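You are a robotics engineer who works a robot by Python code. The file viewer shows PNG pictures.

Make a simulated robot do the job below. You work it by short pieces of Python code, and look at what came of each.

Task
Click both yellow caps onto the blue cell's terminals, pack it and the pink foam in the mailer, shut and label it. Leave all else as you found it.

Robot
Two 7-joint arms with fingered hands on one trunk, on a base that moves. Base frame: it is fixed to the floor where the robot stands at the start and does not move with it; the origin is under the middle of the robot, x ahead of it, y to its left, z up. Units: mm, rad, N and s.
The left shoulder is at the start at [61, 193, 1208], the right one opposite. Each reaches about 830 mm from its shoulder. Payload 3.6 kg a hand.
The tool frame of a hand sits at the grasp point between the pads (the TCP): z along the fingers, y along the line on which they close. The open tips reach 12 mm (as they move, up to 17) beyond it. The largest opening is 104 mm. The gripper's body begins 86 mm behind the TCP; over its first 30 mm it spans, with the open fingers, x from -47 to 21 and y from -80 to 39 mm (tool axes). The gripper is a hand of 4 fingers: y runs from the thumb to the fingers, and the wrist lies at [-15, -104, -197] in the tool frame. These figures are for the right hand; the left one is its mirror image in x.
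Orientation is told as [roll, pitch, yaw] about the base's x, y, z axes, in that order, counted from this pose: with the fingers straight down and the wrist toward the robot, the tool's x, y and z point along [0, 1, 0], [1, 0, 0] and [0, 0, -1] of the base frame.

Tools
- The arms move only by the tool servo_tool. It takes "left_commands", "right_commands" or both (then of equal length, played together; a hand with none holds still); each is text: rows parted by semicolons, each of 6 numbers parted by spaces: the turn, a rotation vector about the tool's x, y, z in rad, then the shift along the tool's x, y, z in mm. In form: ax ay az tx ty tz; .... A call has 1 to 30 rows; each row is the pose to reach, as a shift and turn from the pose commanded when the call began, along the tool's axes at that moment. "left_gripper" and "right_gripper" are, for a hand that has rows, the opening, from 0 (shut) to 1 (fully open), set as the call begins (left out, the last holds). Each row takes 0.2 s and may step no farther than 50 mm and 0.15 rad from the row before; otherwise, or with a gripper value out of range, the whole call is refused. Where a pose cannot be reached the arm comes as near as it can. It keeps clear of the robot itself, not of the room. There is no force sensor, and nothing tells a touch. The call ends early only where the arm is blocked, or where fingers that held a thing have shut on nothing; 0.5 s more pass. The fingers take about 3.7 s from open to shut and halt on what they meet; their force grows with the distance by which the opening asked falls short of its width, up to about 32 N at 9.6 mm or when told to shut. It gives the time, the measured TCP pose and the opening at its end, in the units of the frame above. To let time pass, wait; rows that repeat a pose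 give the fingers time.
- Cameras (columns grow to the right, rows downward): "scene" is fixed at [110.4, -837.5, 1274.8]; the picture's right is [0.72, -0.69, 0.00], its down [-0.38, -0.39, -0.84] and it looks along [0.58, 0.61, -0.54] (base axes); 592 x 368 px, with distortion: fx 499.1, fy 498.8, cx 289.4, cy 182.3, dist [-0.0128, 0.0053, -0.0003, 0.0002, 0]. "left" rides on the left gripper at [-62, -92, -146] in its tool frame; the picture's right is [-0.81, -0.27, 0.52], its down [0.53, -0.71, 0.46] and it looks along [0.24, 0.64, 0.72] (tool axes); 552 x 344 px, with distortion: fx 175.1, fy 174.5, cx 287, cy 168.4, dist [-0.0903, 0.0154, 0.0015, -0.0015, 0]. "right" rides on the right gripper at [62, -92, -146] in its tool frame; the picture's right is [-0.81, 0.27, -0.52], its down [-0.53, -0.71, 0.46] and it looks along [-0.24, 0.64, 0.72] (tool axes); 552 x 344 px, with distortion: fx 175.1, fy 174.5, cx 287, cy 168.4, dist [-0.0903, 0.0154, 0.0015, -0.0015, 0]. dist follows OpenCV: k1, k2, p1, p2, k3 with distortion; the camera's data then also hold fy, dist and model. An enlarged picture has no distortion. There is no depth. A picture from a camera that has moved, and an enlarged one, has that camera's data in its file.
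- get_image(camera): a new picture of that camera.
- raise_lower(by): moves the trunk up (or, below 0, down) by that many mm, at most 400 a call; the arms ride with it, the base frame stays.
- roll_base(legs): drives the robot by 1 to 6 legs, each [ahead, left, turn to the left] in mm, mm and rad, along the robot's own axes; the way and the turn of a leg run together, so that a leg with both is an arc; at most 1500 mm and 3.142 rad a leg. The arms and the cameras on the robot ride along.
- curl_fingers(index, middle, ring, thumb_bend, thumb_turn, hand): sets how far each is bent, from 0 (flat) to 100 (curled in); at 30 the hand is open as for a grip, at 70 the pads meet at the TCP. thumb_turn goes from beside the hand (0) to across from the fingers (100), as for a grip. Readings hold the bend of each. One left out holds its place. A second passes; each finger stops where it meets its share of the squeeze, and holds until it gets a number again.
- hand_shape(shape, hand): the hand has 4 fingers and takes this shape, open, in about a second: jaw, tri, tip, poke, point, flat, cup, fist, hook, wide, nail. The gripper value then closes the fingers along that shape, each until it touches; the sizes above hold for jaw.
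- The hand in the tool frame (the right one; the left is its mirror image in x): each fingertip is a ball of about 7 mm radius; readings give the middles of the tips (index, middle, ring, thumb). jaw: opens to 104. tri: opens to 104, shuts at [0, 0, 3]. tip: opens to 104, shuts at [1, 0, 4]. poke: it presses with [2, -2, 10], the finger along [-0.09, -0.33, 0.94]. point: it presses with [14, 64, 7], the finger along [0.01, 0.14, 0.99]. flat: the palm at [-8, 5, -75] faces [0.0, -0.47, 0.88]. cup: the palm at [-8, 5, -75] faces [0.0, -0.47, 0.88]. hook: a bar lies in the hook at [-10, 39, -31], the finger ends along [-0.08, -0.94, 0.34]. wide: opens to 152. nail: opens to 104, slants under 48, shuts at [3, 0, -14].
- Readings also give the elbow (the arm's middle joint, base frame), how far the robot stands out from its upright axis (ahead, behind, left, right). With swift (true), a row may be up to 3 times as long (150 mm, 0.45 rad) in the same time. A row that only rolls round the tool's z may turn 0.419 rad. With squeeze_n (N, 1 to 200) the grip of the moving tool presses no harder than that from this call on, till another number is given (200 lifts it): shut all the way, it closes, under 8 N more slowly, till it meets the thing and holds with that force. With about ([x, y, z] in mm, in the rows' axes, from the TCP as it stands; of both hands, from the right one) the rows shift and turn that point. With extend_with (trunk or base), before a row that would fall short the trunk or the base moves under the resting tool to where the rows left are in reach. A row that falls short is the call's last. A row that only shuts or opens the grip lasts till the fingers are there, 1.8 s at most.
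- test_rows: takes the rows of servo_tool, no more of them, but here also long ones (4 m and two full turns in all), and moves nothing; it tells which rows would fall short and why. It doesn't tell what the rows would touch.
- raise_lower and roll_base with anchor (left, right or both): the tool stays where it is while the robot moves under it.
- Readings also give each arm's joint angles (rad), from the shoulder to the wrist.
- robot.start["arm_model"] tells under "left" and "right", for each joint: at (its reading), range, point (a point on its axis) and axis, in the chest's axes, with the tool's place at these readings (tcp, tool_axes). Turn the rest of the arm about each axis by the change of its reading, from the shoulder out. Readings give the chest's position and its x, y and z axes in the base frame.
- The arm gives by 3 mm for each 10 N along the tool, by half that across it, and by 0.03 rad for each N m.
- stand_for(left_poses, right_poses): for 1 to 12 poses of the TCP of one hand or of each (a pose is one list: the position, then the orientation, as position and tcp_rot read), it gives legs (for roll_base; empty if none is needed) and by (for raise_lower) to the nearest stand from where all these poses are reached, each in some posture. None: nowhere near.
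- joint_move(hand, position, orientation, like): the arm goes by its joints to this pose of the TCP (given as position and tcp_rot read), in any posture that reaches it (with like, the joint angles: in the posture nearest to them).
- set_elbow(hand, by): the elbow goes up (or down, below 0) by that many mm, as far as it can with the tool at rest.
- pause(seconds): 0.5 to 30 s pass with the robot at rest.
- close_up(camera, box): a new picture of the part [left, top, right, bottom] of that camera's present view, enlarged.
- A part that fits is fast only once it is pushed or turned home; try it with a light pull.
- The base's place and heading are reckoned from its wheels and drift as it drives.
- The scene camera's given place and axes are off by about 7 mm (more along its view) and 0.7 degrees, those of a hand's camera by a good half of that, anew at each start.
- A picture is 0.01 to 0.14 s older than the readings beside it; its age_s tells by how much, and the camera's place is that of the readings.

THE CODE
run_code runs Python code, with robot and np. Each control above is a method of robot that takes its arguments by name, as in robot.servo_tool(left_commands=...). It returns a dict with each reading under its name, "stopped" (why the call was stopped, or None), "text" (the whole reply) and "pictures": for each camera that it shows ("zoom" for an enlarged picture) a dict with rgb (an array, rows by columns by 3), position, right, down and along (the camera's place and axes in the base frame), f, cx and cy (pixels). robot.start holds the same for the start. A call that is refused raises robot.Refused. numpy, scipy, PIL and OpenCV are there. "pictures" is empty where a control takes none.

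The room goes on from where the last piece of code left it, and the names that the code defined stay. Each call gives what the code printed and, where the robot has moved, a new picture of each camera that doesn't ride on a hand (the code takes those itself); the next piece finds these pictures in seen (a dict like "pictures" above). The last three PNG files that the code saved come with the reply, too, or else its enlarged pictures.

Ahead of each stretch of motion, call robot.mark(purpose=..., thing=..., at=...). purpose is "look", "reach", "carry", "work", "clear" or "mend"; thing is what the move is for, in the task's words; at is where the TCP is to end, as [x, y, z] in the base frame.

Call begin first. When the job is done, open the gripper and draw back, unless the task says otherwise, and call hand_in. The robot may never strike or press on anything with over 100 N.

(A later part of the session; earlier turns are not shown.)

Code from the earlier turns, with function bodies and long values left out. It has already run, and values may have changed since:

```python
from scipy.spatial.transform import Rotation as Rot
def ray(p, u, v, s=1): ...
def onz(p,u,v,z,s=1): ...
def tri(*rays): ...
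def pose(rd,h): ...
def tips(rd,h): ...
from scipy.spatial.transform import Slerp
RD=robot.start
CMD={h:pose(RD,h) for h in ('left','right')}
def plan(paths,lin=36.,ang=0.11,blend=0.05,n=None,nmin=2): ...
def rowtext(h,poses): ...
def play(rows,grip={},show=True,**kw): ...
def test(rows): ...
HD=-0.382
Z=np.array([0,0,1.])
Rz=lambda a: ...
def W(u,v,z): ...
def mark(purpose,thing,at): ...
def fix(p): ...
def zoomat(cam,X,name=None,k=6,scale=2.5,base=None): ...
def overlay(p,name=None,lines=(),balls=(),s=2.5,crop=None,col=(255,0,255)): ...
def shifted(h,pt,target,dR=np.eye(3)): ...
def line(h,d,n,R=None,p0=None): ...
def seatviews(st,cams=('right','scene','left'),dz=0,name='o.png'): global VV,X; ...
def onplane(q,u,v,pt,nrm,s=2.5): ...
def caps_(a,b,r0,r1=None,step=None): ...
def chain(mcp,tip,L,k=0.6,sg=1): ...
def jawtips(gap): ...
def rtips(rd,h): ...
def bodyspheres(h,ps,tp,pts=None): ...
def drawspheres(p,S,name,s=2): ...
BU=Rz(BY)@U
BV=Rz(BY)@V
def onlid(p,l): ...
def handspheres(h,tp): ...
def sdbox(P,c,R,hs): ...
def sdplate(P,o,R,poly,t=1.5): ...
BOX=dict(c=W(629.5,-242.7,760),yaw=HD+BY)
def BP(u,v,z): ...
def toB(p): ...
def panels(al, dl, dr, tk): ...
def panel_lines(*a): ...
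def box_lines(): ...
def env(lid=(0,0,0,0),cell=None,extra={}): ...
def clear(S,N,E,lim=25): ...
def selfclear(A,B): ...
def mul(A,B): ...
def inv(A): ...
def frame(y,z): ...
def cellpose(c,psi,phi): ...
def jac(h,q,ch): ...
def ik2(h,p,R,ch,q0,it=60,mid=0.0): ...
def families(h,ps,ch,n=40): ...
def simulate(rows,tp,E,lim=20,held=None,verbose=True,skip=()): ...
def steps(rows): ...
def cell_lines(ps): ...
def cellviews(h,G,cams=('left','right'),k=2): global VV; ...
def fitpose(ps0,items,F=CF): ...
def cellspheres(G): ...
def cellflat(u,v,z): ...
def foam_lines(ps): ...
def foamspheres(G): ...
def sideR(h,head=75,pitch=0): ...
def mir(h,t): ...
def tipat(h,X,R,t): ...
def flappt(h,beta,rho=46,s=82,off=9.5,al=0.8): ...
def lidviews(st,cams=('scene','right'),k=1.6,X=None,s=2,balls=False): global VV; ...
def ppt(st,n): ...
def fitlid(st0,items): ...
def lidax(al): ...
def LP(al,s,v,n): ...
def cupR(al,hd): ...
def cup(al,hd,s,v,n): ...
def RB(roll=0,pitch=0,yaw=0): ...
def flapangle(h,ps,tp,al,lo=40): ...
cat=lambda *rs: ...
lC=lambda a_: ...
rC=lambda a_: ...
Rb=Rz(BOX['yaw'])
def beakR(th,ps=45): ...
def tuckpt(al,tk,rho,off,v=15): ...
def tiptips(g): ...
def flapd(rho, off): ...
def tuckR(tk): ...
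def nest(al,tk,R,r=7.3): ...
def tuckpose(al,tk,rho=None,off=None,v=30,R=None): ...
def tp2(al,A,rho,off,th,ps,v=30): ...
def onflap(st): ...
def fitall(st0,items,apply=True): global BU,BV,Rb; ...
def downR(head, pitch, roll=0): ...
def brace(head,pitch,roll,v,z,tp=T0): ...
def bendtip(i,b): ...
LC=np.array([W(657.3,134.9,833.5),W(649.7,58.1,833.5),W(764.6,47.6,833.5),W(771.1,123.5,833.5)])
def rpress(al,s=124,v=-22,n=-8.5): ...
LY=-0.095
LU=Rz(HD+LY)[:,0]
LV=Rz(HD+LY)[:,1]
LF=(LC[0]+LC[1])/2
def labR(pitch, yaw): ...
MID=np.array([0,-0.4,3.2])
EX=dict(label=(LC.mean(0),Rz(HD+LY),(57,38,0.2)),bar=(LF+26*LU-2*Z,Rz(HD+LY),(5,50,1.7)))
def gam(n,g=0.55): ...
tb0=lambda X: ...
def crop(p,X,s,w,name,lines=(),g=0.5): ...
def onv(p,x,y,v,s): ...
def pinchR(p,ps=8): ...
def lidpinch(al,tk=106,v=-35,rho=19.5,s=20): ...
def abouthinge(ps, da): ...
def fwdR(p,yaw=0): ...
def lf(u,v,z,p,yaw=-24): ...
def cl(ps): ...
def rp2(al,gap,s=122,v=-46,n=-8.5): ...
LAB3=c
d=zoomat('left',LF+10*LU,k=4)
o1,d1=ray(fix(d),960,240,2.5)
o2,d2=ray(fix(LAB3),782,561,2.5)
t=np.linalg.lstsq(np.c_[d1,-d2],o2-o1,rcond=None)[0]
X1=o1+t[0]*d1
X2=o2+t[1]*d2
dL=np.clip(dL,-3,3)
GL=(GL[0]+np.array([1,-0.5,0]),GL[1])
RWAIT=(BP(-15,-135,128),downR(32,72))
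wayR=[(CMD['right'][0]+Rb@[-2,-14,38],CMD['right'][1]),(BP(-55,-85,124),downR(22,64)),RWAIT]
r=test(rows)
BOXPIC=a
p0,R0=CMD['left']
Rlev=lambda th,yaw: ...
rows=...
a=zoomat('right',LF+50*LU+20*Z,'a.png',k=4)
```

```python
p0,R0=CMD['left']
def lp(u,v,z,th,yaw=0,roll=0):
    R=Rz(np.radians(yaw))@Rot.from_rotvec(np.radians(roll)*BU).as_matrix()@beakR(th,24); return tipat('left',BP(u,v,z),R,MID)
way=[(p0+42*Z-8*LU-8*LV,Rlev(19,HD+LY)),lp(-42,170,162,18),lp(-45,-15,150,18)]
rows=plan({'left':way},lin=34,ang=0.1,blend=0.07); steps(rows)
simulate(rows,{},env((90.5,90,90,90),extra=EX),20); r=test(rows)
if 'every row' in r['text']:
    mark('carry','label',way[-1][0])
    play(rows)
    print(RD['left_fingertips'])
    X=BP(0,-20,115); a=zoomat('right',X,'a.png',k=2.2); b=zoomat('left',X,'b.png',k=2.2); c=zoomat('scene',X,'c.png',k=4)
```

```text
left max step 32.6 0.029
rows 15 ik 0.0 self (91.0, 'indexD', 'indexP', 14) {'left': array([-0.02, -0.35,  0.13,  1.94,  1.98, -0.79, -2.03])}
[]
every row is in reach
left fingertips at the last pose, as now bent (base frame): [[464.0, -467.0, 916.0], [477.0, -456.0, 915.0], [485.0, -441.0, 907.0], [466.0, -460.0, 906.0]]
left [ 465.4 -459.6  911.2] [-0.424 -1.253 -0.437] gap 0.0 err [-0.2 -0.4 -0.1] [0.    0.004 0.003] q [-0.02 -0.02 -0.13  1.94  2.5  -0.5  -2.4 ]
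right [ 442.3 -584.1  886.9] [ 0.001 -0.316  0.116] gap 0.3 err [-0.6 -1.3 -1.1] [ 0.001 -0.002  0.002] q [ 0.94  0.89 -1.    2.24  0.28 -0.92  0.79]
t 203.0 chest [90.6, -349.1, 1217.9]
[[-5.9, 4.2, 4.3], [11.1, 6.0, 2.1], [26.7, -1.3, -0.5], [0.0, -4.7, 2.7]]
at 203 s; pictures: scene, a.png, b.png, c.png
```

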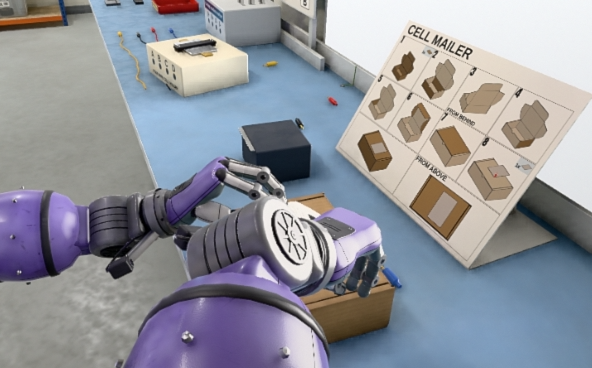

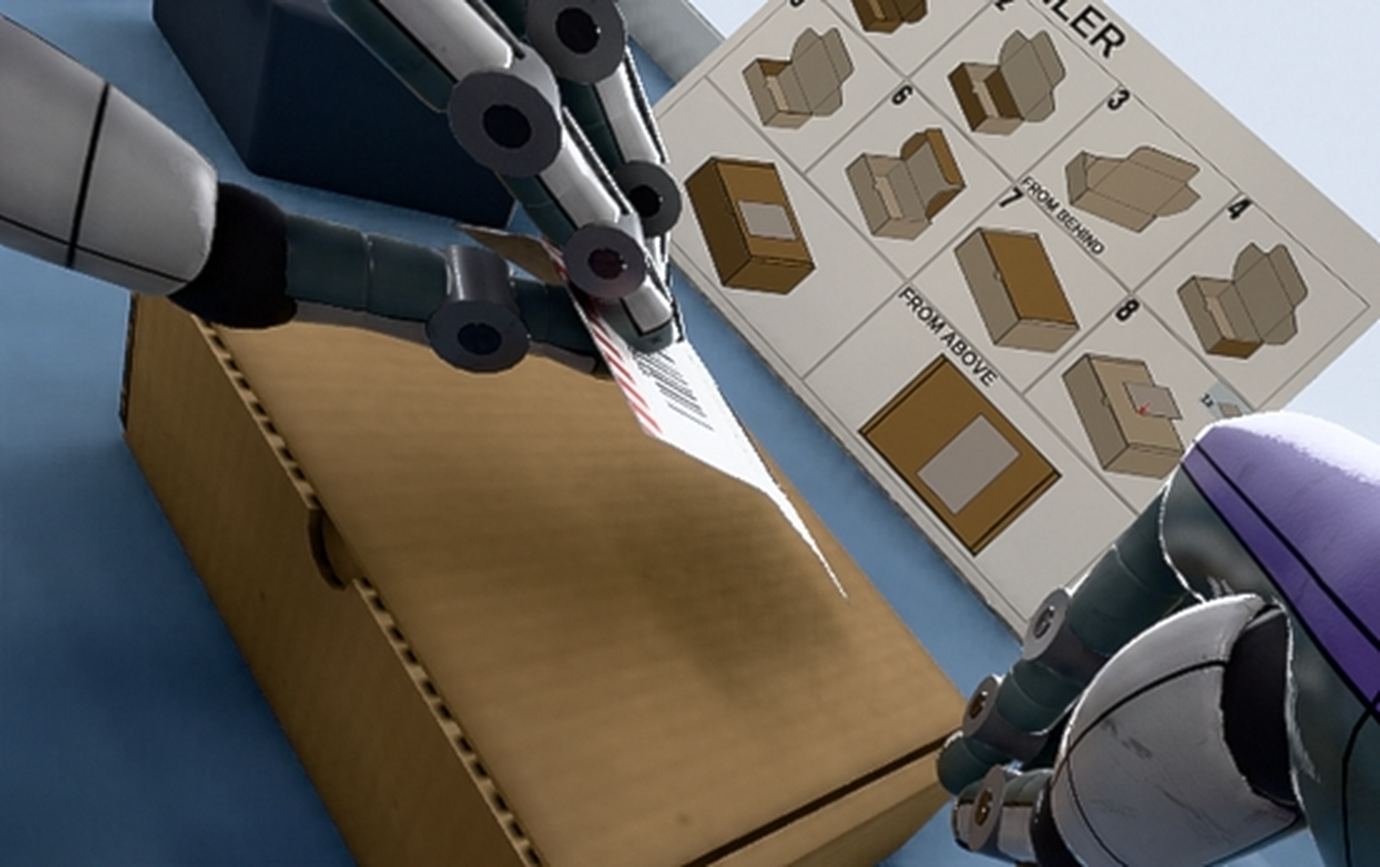

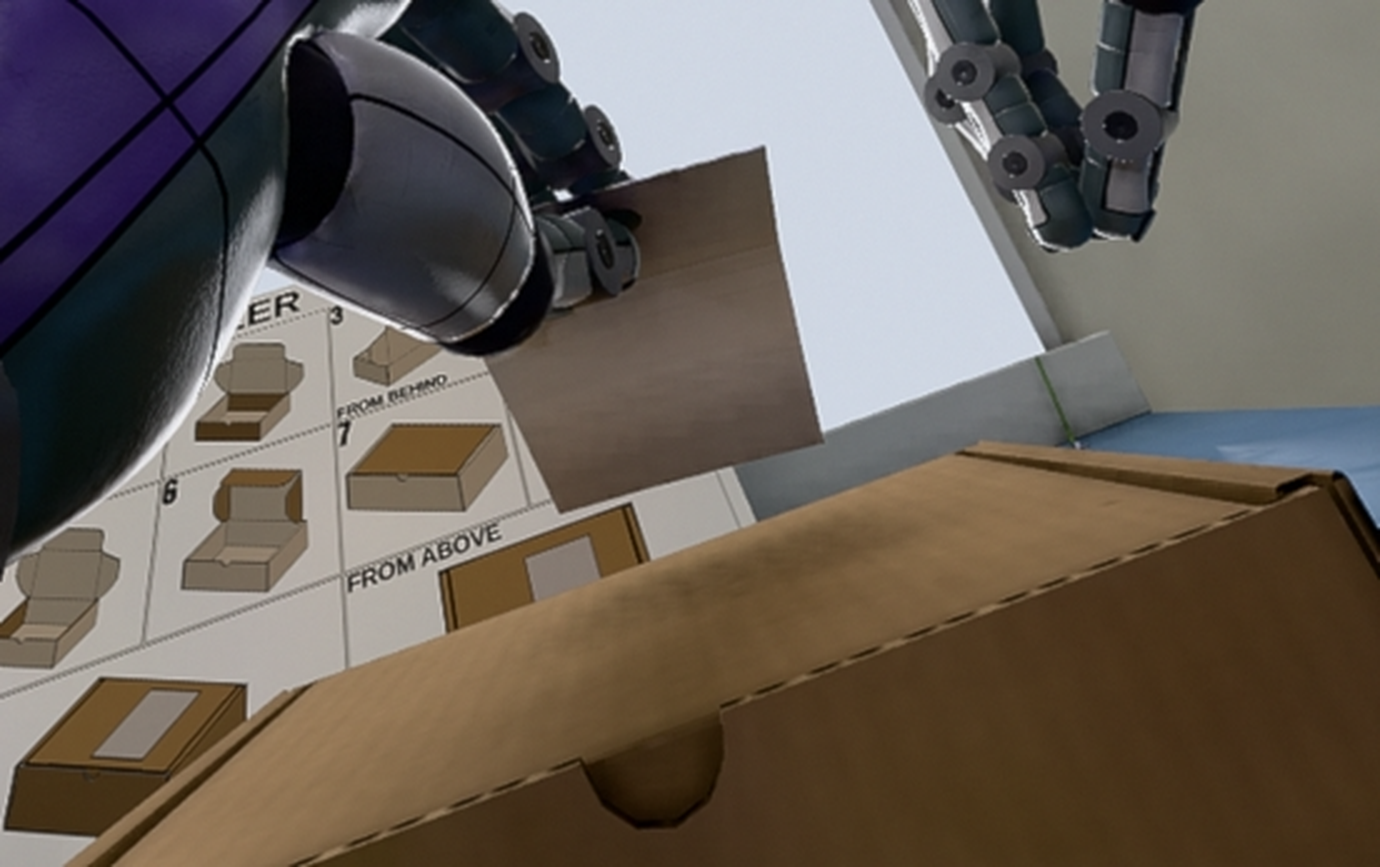

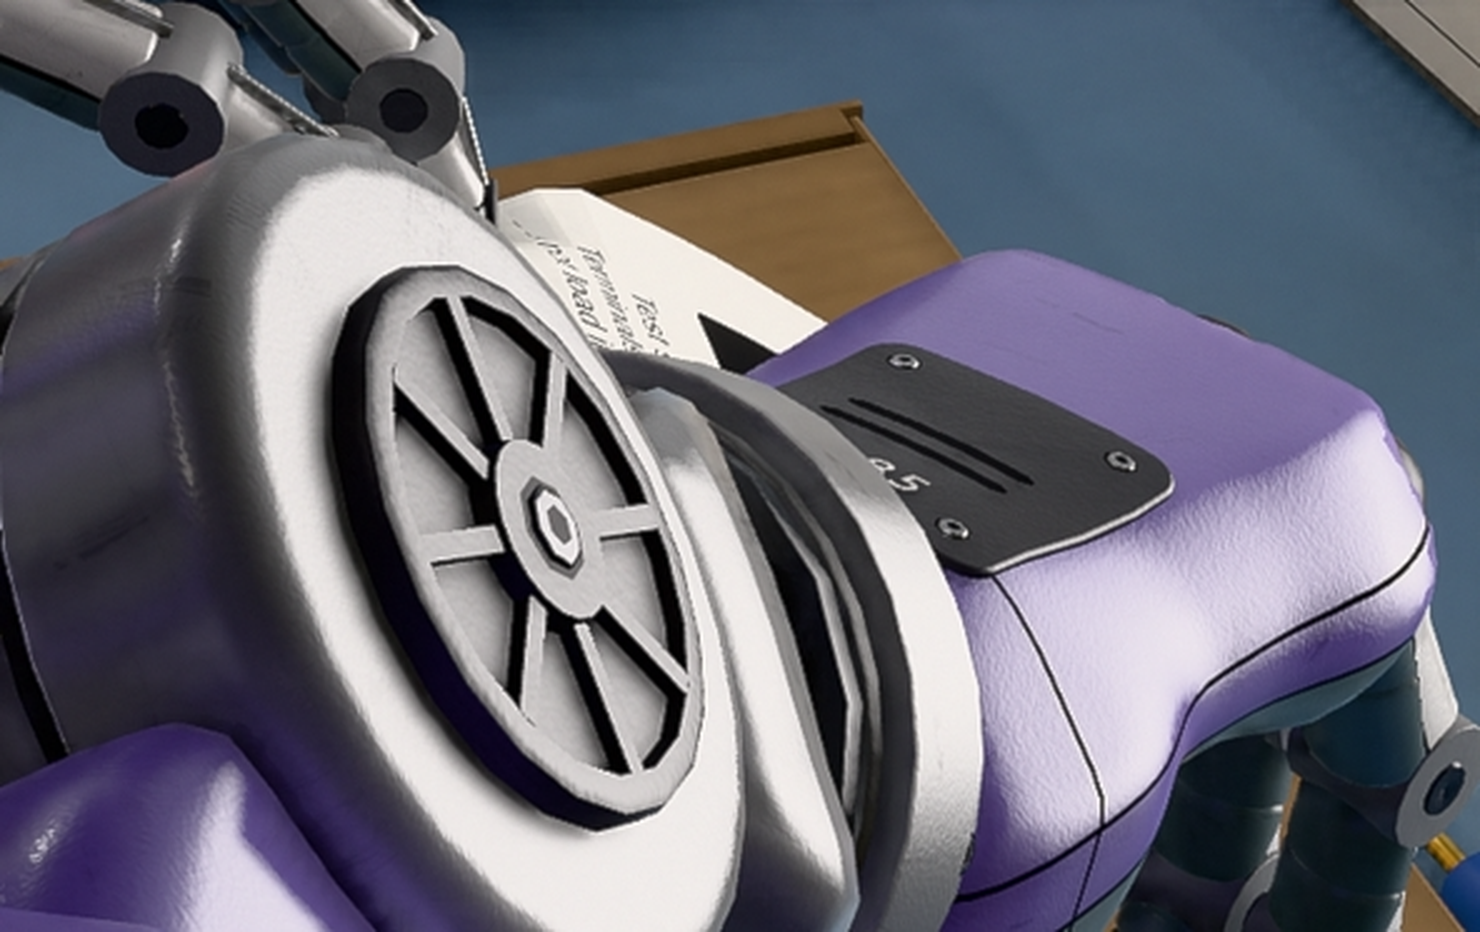

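```python
fitall(np.array([90,90,90,90.]),[(BOXPIC,2.5,{(-74,-115,72):(698,700),(-74,115,72):(428,271),(-75,-115,0):(637,783),(75,115,72):(724,319)}),(b,2.5,{(-74,-115,72):(1339,472),(75,-115,72):(985,442)}),(c,2.5,{(75,115,72):(861,101)})])
P={}
for n,(ra,lb) in dict(FR=((647,431),(765,146)),BR=((847,599),(823,441))).items():
    x,e_=tri(ray(fix(a),*ra,2.5),ray(fix(b),*lb,2.5)); P[n]=x; print(n,toB(x),e_)
o,d_=ray(fix(b),560,513,2.5); o2,d1=ray(fix(c),582,189,2.5); _,d2=ray(fix(c),826,322,2.5); m=np.cross(d1,d2); t=(o2-o)@m/(d_@m); P['BL']=o+t*d_
print('BL',toB(P['BL']),'width',np.linalg.norm(P['BL']-P['BR']).round(1),'len',np.linalg.norm(P['FR']-P['BR']).round(1),'diag',np.linalg.norm(P['FR']-P['BL']).round(1),np.hypot(76,114))
print([toB(t) for t in tips(RD,'left')])
k_=zoomat('right',W(930,-190,830),'a.png',k=5)
```

```text
box shift [0.7 1.1] yaw deg -0.5 state [90. 90. 90. 90.] max res 1.4
FR [-62.8 -53.  153.1] [0.6, 0.6]
BR [ 30.5 -57.9  91.9] [0.0, 0.0]
BL [38.7 17.3 96.1] width 75.7 len 111.8 diag 136.0 137.0109484676316
[array([-45.5, -22.7, 154.7]), array([-40.4,  -6.2, 154.9]), array([-39.1,   9.1, 146.7]), array([-47.4, -16.7, 146. ])]
at 203 s; pictures: a.png
```

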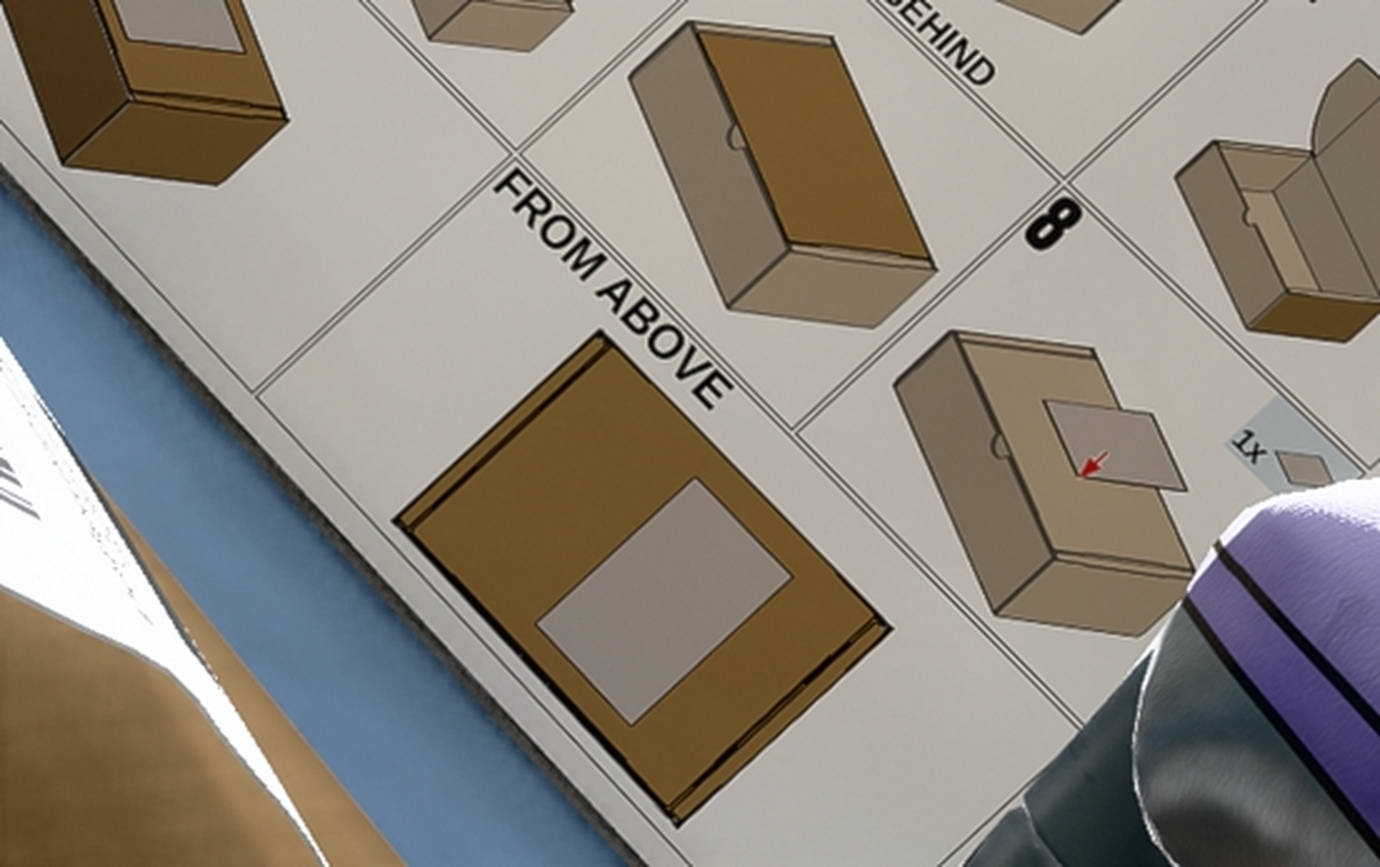

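```python
pL,RL=pose(RD,'left'); PIN=pL+RL@MID
far=(P['BR']+P['BL'])/2; ex=(far-PIN); LCH=np.linalg.norm(ex); ex/=LCH; ey=P['BL']-P['BR']; ey/=np.linalg.norm(ey)
offv=(far-PIN)@ey; ex=ex-ey*(ex@ey); ex/=np.linalg.norm(ex); Fl=np.c_[ex,ey,np.cross(ex,ey)]; LCH=(far-PIN)@ex
print('chord',LCH.round(1),'offv',offv.round(1),'slope',np.degrees(np.arcsin(-ex[2])).round(1))
def labpose(s,lift=0,sR=None,L=None,du=0):
    sR=s if sR is None else sR; L=LCH if L is None else L
    F=lambda s:Rb@np.c_[[np.cos(np.radians(s)),0,-np.sin(np.radians(s))],[0,1,0],[np.sin(np.radians(s)),0,np.cos(np.radians(s))]]
    return tipat('left',BP(56.5+du,-20.4,73.3+lift)-L*F(s)[:,0]-offv*BV,F(sR)@Fl.T@RL,MID)
E_=env((90.5,90,90,90),extra=EX); TL=rtips(RD,'left')
for s,sR in ((27,27),(23,27),(20,27),(18,27)):
    ps=labpose(s,0,sR); print(s,toB(ps[0]),clear(*bodyspheres('left',ps,TL),E_,15)[:4])
print((Rb.T@ps[1]).round(2))
wayL=[labpose(28,8),labpose(27,0),labpose(23.5,0,27,LCH+0.5),labpose(20.5,0,27,LCH+1)]
RPR=downR(34,87,5); T0=rtips(RD,'right'); print([(Rb.T@RPR@t).round(1) for t in T0])
def rlab(u,v,z,R=None): return tipat('right',BP(u,v,z),RPR if R is None else R,T0[1])
wayR=[rlab(28,-75,122),rlab(43,-22,102)]
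rows=plan({'left':wayL,'right':wayR},lin=16,ang=0.05,blend=0.03); steps(rows)
simulate(rows,{},E_,15); r=test({'left':rows['left']+[wayL[-1]],'right':rows['right']+[rlab(43,-22,78)]})
```

```text
chord 97.9 offv 2.2 slope 34.9
27 [-33.6 -21.6 118.6] []
23 [-36.5 -21.6 112.4] [(9.6, 'lid/thumbP'), (9.6, 'tuck/thumbP'), (10.8, 'front/thumbP'), (12.3, 'lid/thumbD')]
20 [-38.4 -21.6 107.6] [(5.1, 'lid/thumbP'), (5.1, 'tuck/thumbP'), (6.3, 'front/thumbP'), (7.6, 'lid/thumbD')]
18 [-39.5 -21.6 104.4] [(2.2, 'lid/thumbP'), (2.2, 'tuck/thumbP'), (3.3, 'front/thumbP'), (4.3, 'lid/thumbD')]
[[ 0.3   0.18  0.94]
 [ 0.94  0.09 -0.32]
 [-0.14  0.98 -0.14]]
[array([ 0.6,  8.7, -3.8]), array([11.1, -4.7, -3.6]), array([ 18.8, -20.5,  -3. ]), array([-3. , -3.4, -1.6])]
left max step 7.1 0.025
right max step 15.4 0.048
rows 12 ik 0.1 self (31.4, 'indexD', 'thumbP', 8) {'left': array([ 0.08, -0.37,  0.16,  1.59,  2.37, -0.98, -2.49]), 'right': array([ 1.24,  0.41, -1.12,  1.77,  0.58, -1.14,  0.65])}
[(6.3, 'l:lid/thumbP', 11), (6.3, 'l:tuck/thumbP', 11), (7.6, 'l:front/thumbP', 11), (8.7, 'l:lid/thumbD', 11), (12.2, 'l:tuck/thumbD', 11), (13.1, 'l:front/thumbM', 11), (14.7, 'l:front/thumbD', 11), (14.9, 'l:lid/thumbM', 11), (14.9, 'l:tuck/thumbM', 11)]
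left hand would fall short: row 6, 7, 8, 9, 10, 11, 12, 13 (row 6: the arm would meet the robot's body; short by 4.0 mm and 0.017 rad; another posture of the arm reaches the last pose; with extend_with the robot looks for a place from which the rows are in reach)
left fingertips at the last pose, as now bent (base frame): [[470.0, -477.0, 873.0], [482.0, -463.0, 873.0], [489.0, -449.0, 864.0], [472.0, -470.0, 864.0]]
right fingertips at the last pose, as now bent (base frame): [[541.0, -490.0, 837.0], [544.0, -507.0, 837.0], [544.0, -524.0, 838.0], [533.0, -498.0, 839.0]]
at 203 s; pictures: scene
```

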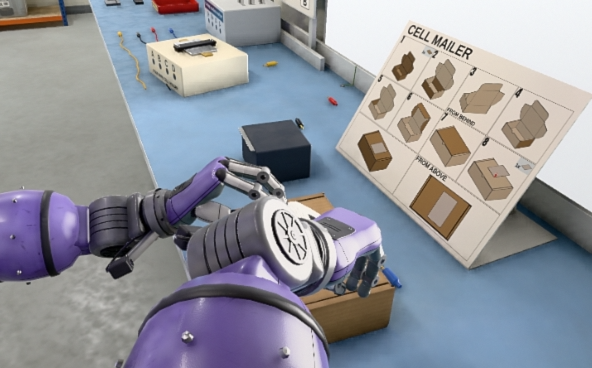

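```python
for sR in (34,39):
    wayL=[labpose(sR,8),labpose(sR,0),labpose(28,0,sR,LCH+0.5),labpose(21,0,sR,LCH+0.3)]
    rows=plan({'left':wayL,'right':wayR},lin=16,ang=0.05,blend=0.03)
    e=wayL[-1]; print(sR,toB(e[0])); simulate(rows,{},E_,12)
    r=test({'left':rows['left']+[e,(e[0]+Rb@[-15,6,8],e[1]),(e[0]+Rb@[-35,25,14],e[1])],'right':rows['right']+[rlab(43,-22,78)]*3})
```

```text
34 [-38.  -21.6 109.7]
rows 12 ik 0.1 self (30.4, 'indexD', 'thumbP', 8) {'left': array([ 0.02, -0.36,  0.1 ,  1.72,  2.3 , -0.79, -2.39]), 'right': array([ 1.24,  0.41, -1.12,  1.77,  0.58, -1.14,  0.65])}
[(11.1, 'l:lid/thumbP', 11), (11.3, 'l:tuck/thumbP', 11)]
left hand would fall short: row 5, 6, 7, 8, 9, 10, 11, 12, 13, 14 (row 5: the arm would meet the robot's body; short by 4.0 mm and 0.017 rad; another posture of the arm reaches the last pose; with extend_with the robot looks for a place from which the rows are in reach)
left fingertips at the last pose, as now bent (base frame): [[451.0, -440.0, 888.0], [463.0, -426.0, 887.0], [469.0, -411.0, 878.0], [451.0, -433.0, 878.0]]
right fingertips at the last pose, as now bent (base frame): [[541.0, -490.0, 837.0], [544.0, -507.0, 837.0], [544.0, -524.0, 838.0], [533.0, -498.0, 839.0]]
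39 [-37.8 -21.6 109.9]
rows 12 ik 0.0 self (28.5, 'indexD', 'thumbP', 8) {'left': array([-0.02, -0.33,  0.05,  1.8 ,  2.23, -0.65, -2.3 ]), 'right': array([ 1.24,  0.41, -1.12,  1.77,  0.58, -1.14,  0.65])}
[]
left hand would fall short: row 6, 7, 8, 9, 10, 11, 12, 13, 14 (row 6: the arm would meet the robot's body; short by 5.0 mm and 0.035 rad; another posture of the arm reaches the last pose; with extend_with the robot looks for a place from which the rows are in reach)
left fingertips at the last pose, as now bent (base frame): [[451.0, -440.0, 888.0], [463.0, -426.0, 886.0], [468.0, -411.0, 878.0], [451.0, -433.0, 879.0]]
right fingertips at the last pose, as now bent (base frame): [[541.0, -490.0, 837.0], [544.0, -507.0, 837.0], [544.0, -524.0, 838.0], [533.0, -498.0, 839.0]]
at 203 s; pictures: scene
```

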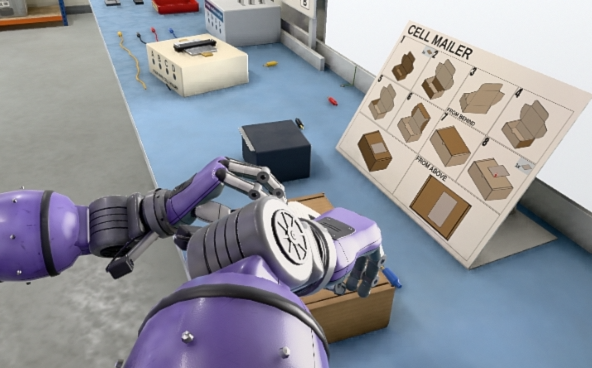

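```python
def tw(ps,deg,s):
    ax=Rb@[np.cos(np.radians(s)),0,-np.sin(np.radians(s))]; X=ps[0]+ps[1]@MID; return tipat('left',X,Rot.from_rotvec(np.radians(deg)*ax).as_matrix()@ps[1],MID)
print(Rot.from_matrix(Rb.T@labpose(34.9)[1]@RL.T@Rb).as_rotvec(degrees=True).round(1),toB(RD['left_elbow']))
for sR,t_ in ((34,0),(34,3),(34,6)):
    wayL=[tw(p_,t_,sR) for p_ in (labpose(sR,8),labpose(sR,0),labpose(28,0,sR,LCH+0.5),labpose(21,0,sR,LCH+0.3))]
    rows=plan({'left':wayL},lin=10,ang=0.05,blend=0.03); e=wayL[-1]
    print(sR,t_,len(rows['left']),toB(e[0]+e[1]@[15,-104,-197]))
    r=robot.test_rows(left_commands=rowtext('left',rows['left']+[e,(e[0]+Rb@[-15,6,8],e[1]),(e[0]+Rb@[-35,25,14],e[1])])); print(r['text'].split('\n')[0])
```

```text
[-3.2  0.1  6.2] [-531.3   97.8  157.8]
34 0 8 [-244.5   45.3   57.7]
left hand would fall short: row 4, 5, 6, 7, 8, 9, 10 (row 4: the arm would meet the robot's body; short by 8.0 mm and 0.035 rad; another posture of the arm reaches the last pose; with extend_with the robot looks for a place from which the rows are in reach)
34 3 8 [-242.4   53.5   60.8]
every row is in reach
34 6 8 [-240.1   61.6   64.3]
every row is in reach
at 203 s; pictures: scene
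```

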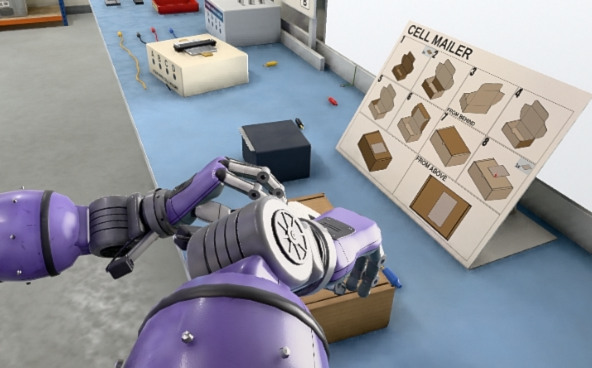

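```python
sR=34
wayL=[tw(p_,4.5,sR) for p_ in (labpose(sR,8,du=1),labpose(sR,0,du=1),labpose(28,0,sR,LCH+0.3),labpose(21,0,sR,LCH))]
wayR=[rlab(32,-72,110)]
rows=plan({'left':wayL,'right':wayR},lin=14,ang=0.05,blend=0.03); steps(rows); simulate(rows,{},E_,12)
r=test(rows)
if 'every row' in r['text']:
    mark('carry','label',wayL[-1][0])
    play(rows)
    X=BP(0,-20,80); a=zoomat('right',X,'a.png',k=2.2); b=zoomat('left',X,'b.png',k=3); c=zoomat('scene',X,'c.png',k=3)
```

```text
left max step 9.0 0.023
right max step 12.4 0.044
rows 8 ik 0.1 self (48.2, 'indexD', 'indexD', 5) {'left': array([ 0.02, -0.27,  0.05,  1.74,  2.3 , -0.74, -2.39]), 'right': array([ 1.21,  0.57, -1.08,  1.9 ,  0.64, -1.14,  0.63])}
[(11.4, 'l:lid/thumbP', 7), (11.7, 'l:tuck/thumbP', 7)]
every row is in reach
left fingertips at the last pose, as now bent (base frame): [[471.0, -478.0, 873.0], [484.0, -465.0, 873.0], [490.0, -450.0, 866.0], [472.0, -470.0, 864.0]]
right fingertips at the last pose, as now bent (base frame): [[509.0, -530.0, 869.0], [512.0, -547.0, 869.0], [512.0, -564.0, 870.0], [501.0, -539.0, 871.0]]
left [ 471.8 -468.6  869.2] [-0.387 -1.267 -0.411] gap 0.0 err [-0.6  1.  -0.4] [ 0.004  0.001 -0.002] q [ 0.04 -0.01 -0.19  1.74  2.82 -0.58 -2.77]
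right [ 503.4 -536.7  874.2] [ 0.093 -0.051  0.132] gap 0.3 err [-1.6 -0.4  0.6] [ 0.005  0.002 -0.003] q [ 1.21  0.57 -1.08  1.91  0.64 -1.13  0.64]
t 205.6 chest [90.7, -349.2, 1217.4]
at 206 s; pictures: scene, a.png, b.png, c.png
```

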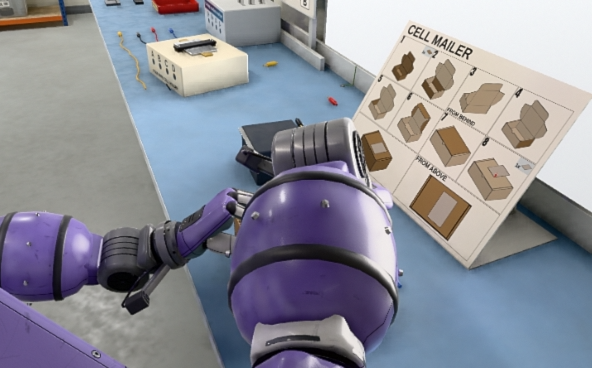

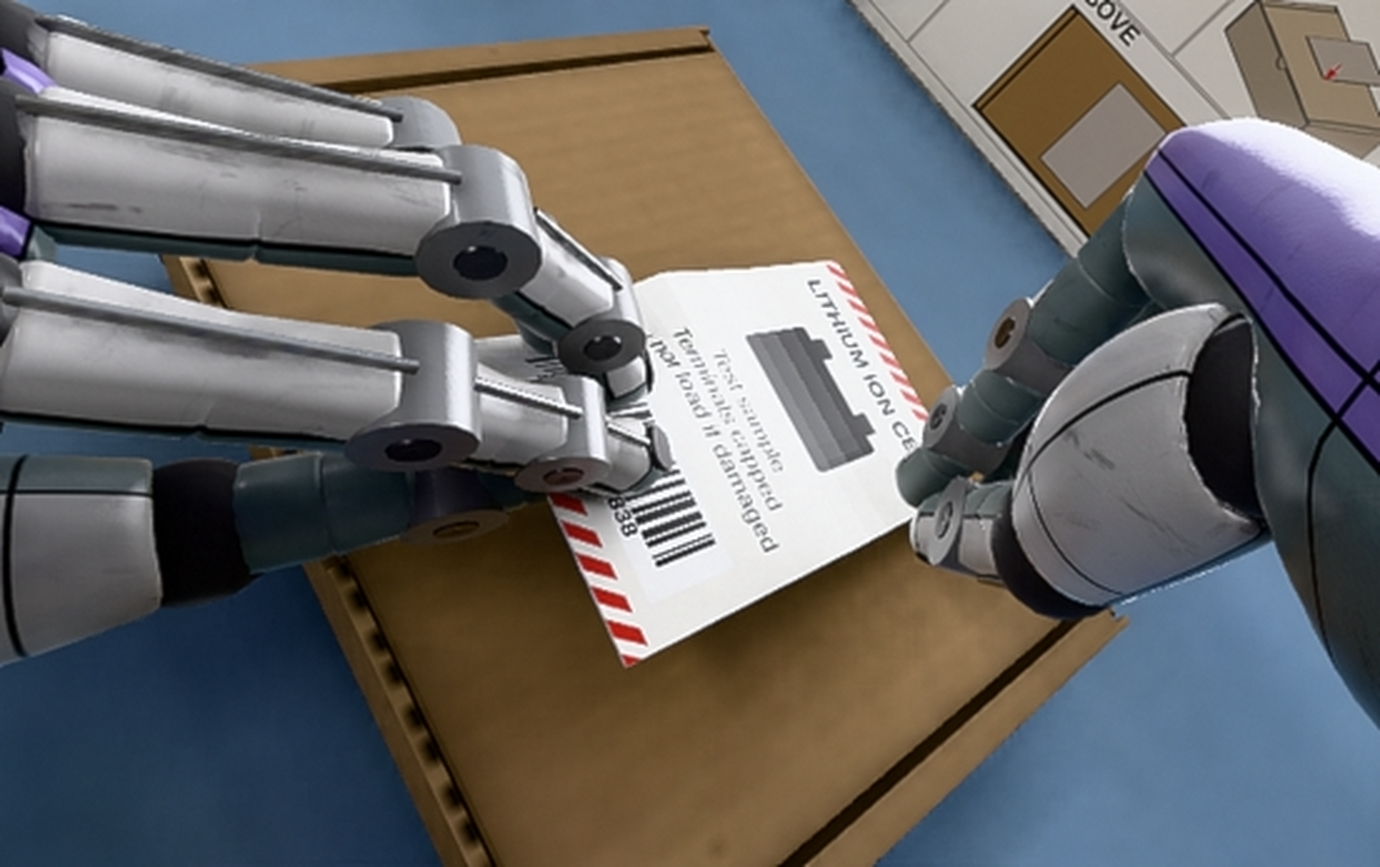

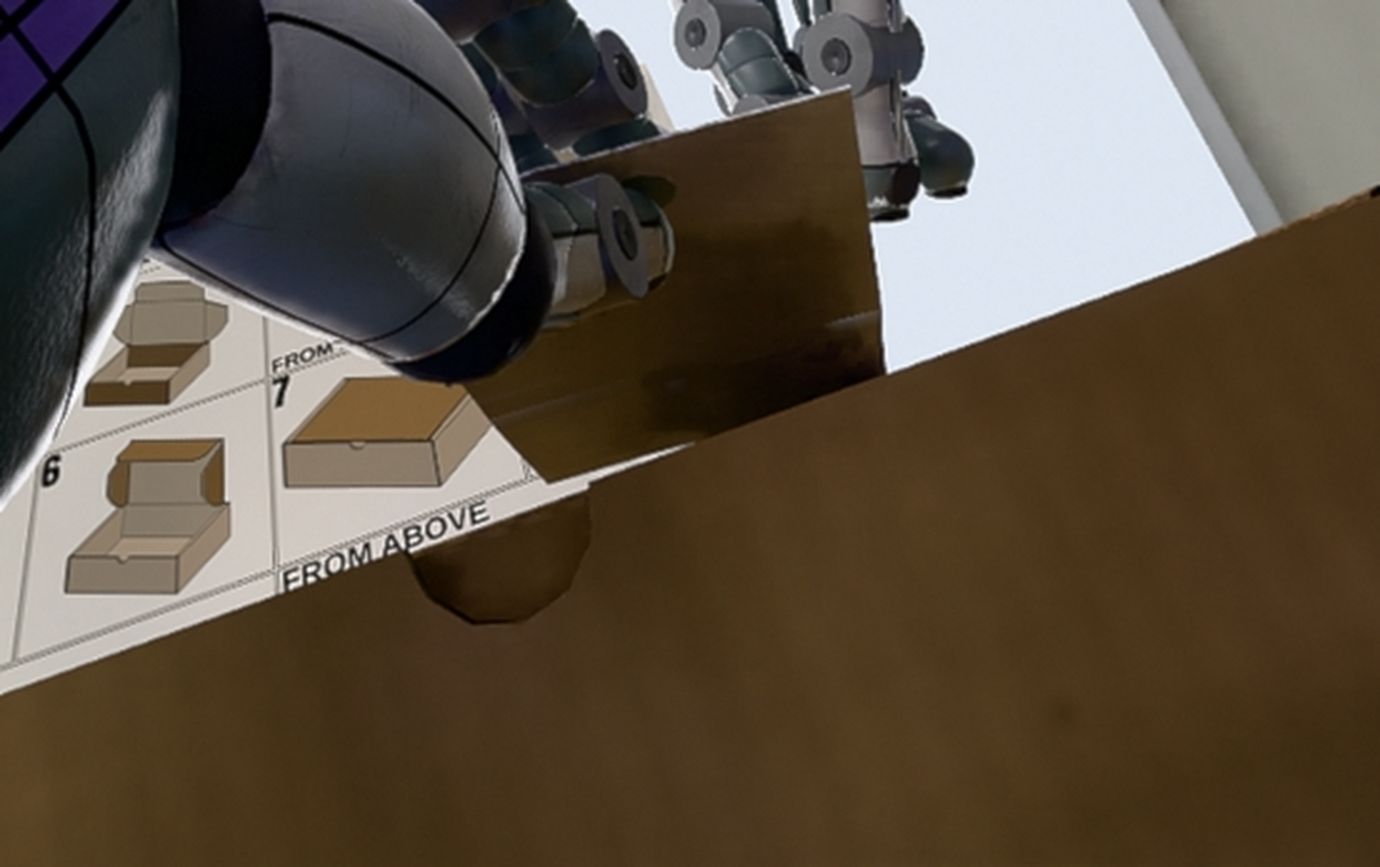

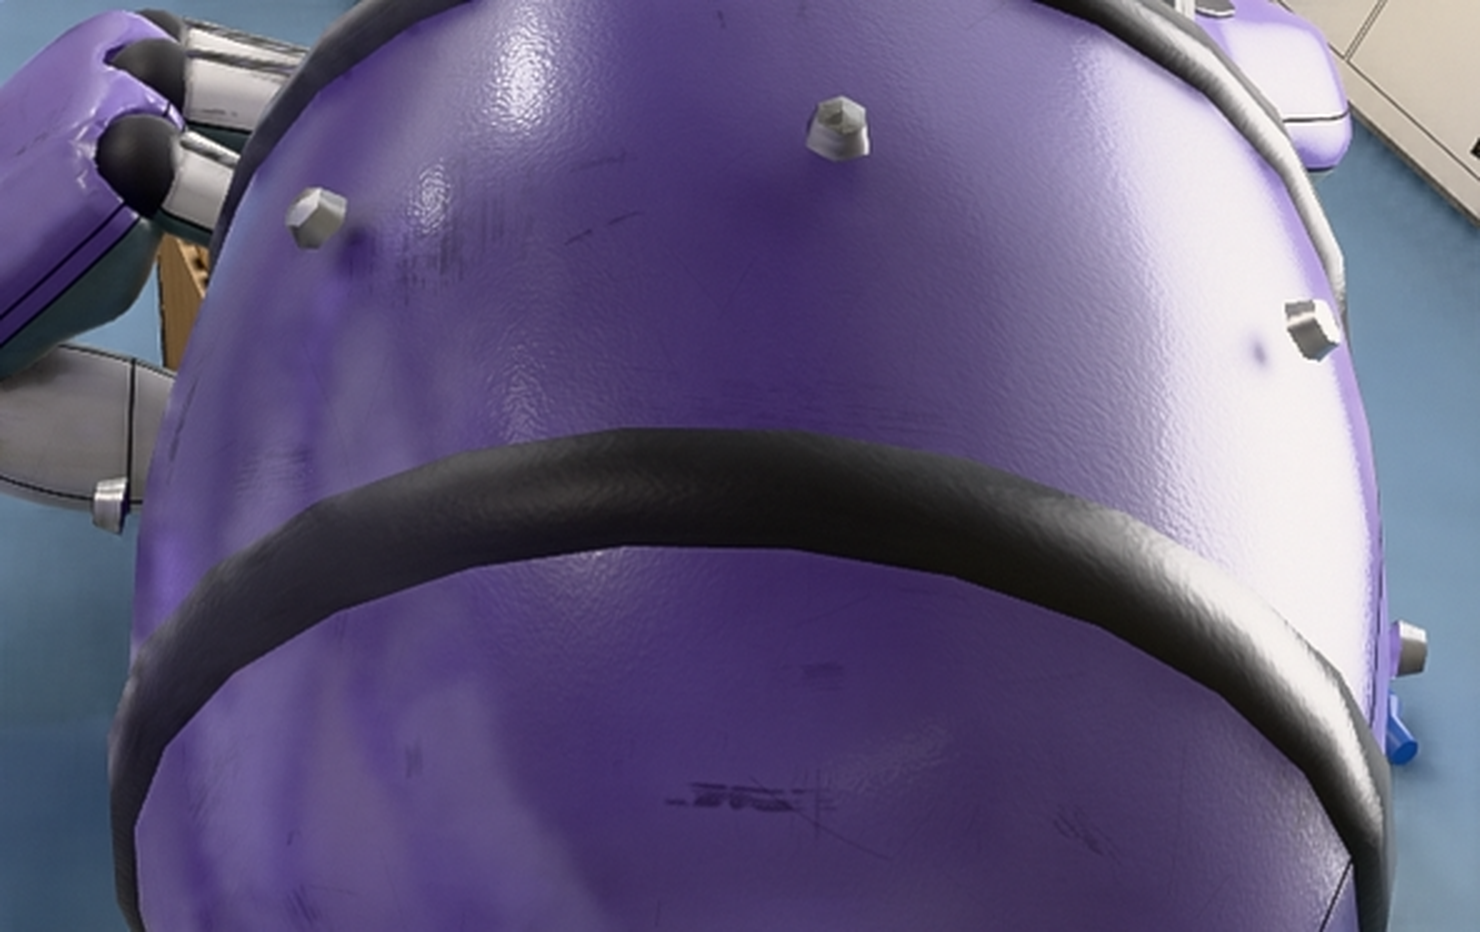

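```python
for n,(ra,lb) in dict(FR=((626,666),(850,87)),BL=((835,261),(548,484))).items():
    x,e_=tri(ray(fix(a),*ra,2.5),ray(fix(b),*lb,2.5)); P[n]=x; print(n,toB(x),e_)
q=fix(a)
for n,(x,y,z) in dict(faredge=(926,413,834),rightedge=(908,521,835),boxBL=(707,29,832),boxBR=(1128,620,832),hinge1=(800,165,833),hinge2=(940,365,833),wall=(420,700,832)).items(): print(n,toB(onz(q,x,y,z,2.5)))
TGT=np.array([BP(-57.5,17.6,73),BP(56.5,17.6,73),BP(56.5,-58.4,73),BP(-57.5,-58.4,73),BP(-57.5,17.6,73)])
overlay(a,'a.png',[TGT]+box_lines(),s=2.5);
```

```text
FR [-51.9 -60.3 109.5] [0.9, 0.9]
BL [58.  14.1 77. ] [0.2, 0.2]
faredge [ 56.1 -38.4  74. ]
rightedge [ 30.9 -61.5  75. ]
boxBL [ 73.5 113.5  72. ]
boxBR [  74.7 -116.    72. ]
hinge1 [71.6 52.  73. ]
hinge2 [ 71.4 -27.2  73. ]
wall [-74.9 -42.6  72. ]
at 206 s; pictures: a.png
```

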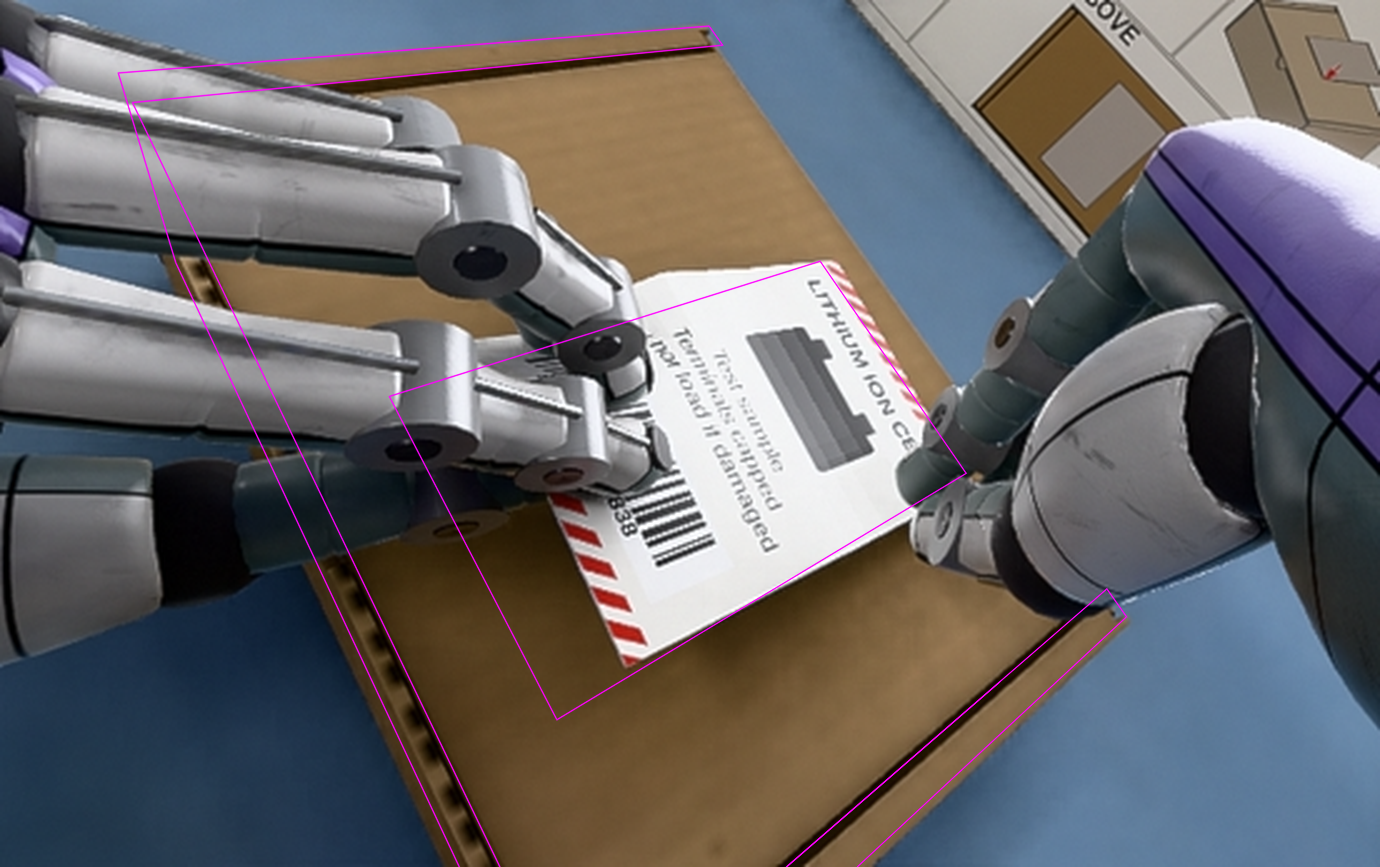

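```python
wayR=[rlab(42,-28,101),rlab(44,-22,88),rlab(44,-22,77.5)]
wayL=[(CMD['left'][0]+Rb@[1.5,0,-4],CMD['left'][1])]
rows=plan({'left':wayL,'right':wayR},lin=14,ang=0.05,blend=0.05); steps(rows); simulate(rows,{},E_,12)
r=test(rows)
if 'every row' in r['text']:
    mark('work','label',wayR[-1][0])
    play(rows)
    print([toB(t) for t in tips(RD,'right')])
    X=BP(0,-20,80); a=zoomat('right',X,'a.png',k=2); b=zoomat('left',X,'b.png',k=3)
```

```text
left max step 0.8 0.0
right max step 12.7 0.0
rows 7 ik 0.1 self (28.6, 'indexD', 'thumbP', 6) {'left': array([ 0.03, -0.19, -0.03,  1.72,  2.46, -0.69, -2.5 ]), 'right': array([ 1.21,  0.41, -1.14,  1.72,  0.55, -1.08,  0.65])}
[(-4.7, 'r:lid/indexD', 6), (-4.6, 'r:lid/thumbD', 6), (-4.5, 'r:lid/middleD', 6), (-4.0, 'r:lid/ringD', 6), (6.5, 'r:lid/middleM', 6), (7.4, 'l:lid/thumbP', 6), (7.9, 'l:tuck/thumbP', 6), (8.4, 'l:lid/thumbD', 6), (8.7, 'r:lid/ringM', 6), (9.5, 'l:front/thumbP', 6), (9.6, 'r:lid/indexM', 6)]
every row is in reach
left fingertips at the last pose, as now bent (base frame): [[473.0, -478.0, 869.0], [485.0, -465.0, 869.0], [492.0, -450.0, 862.0], [474.0, -471.0, 860.0]]
right fingertips at the last pose, as now bent (base frame): [[542.0, -490.0, 836.0], [545.0, -507.0, 837.0], [545.0, -525.0, 837.0], [534.0, -499.0, 838.0]]
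left [ 473.6 -469.4  866.5] [-0.389 -1.27  -0.409] gap 0.0 err [-0.2  0.8  0.9] [ 0.003 -0.001 -0.002] q [ 0.05 -0.01 -0.18  1.72  2.82 -0.6  -2.77]
right [ 537.4 -497.1  844.4] [ 0.092 -0.056  0.132] gap 0.3 err [-0.3 -0.5  3.3] [ 0.005 -0.003 -0.003] q [ 1.2   0.41 -1.12  1.73  0.55 -1.09  0.64]
t 207.4 chest [90.6, -349.0, 1217.5]
[array([ 31.6, -10.1,  81.3]), array([ 43.2, -23.5,  81.5]), array([ 51.3, -38. ,  81.7]), array([ 33.8, -19.9,  83.2])]
at 207 s; pictures: scene, a.png, b.png
```

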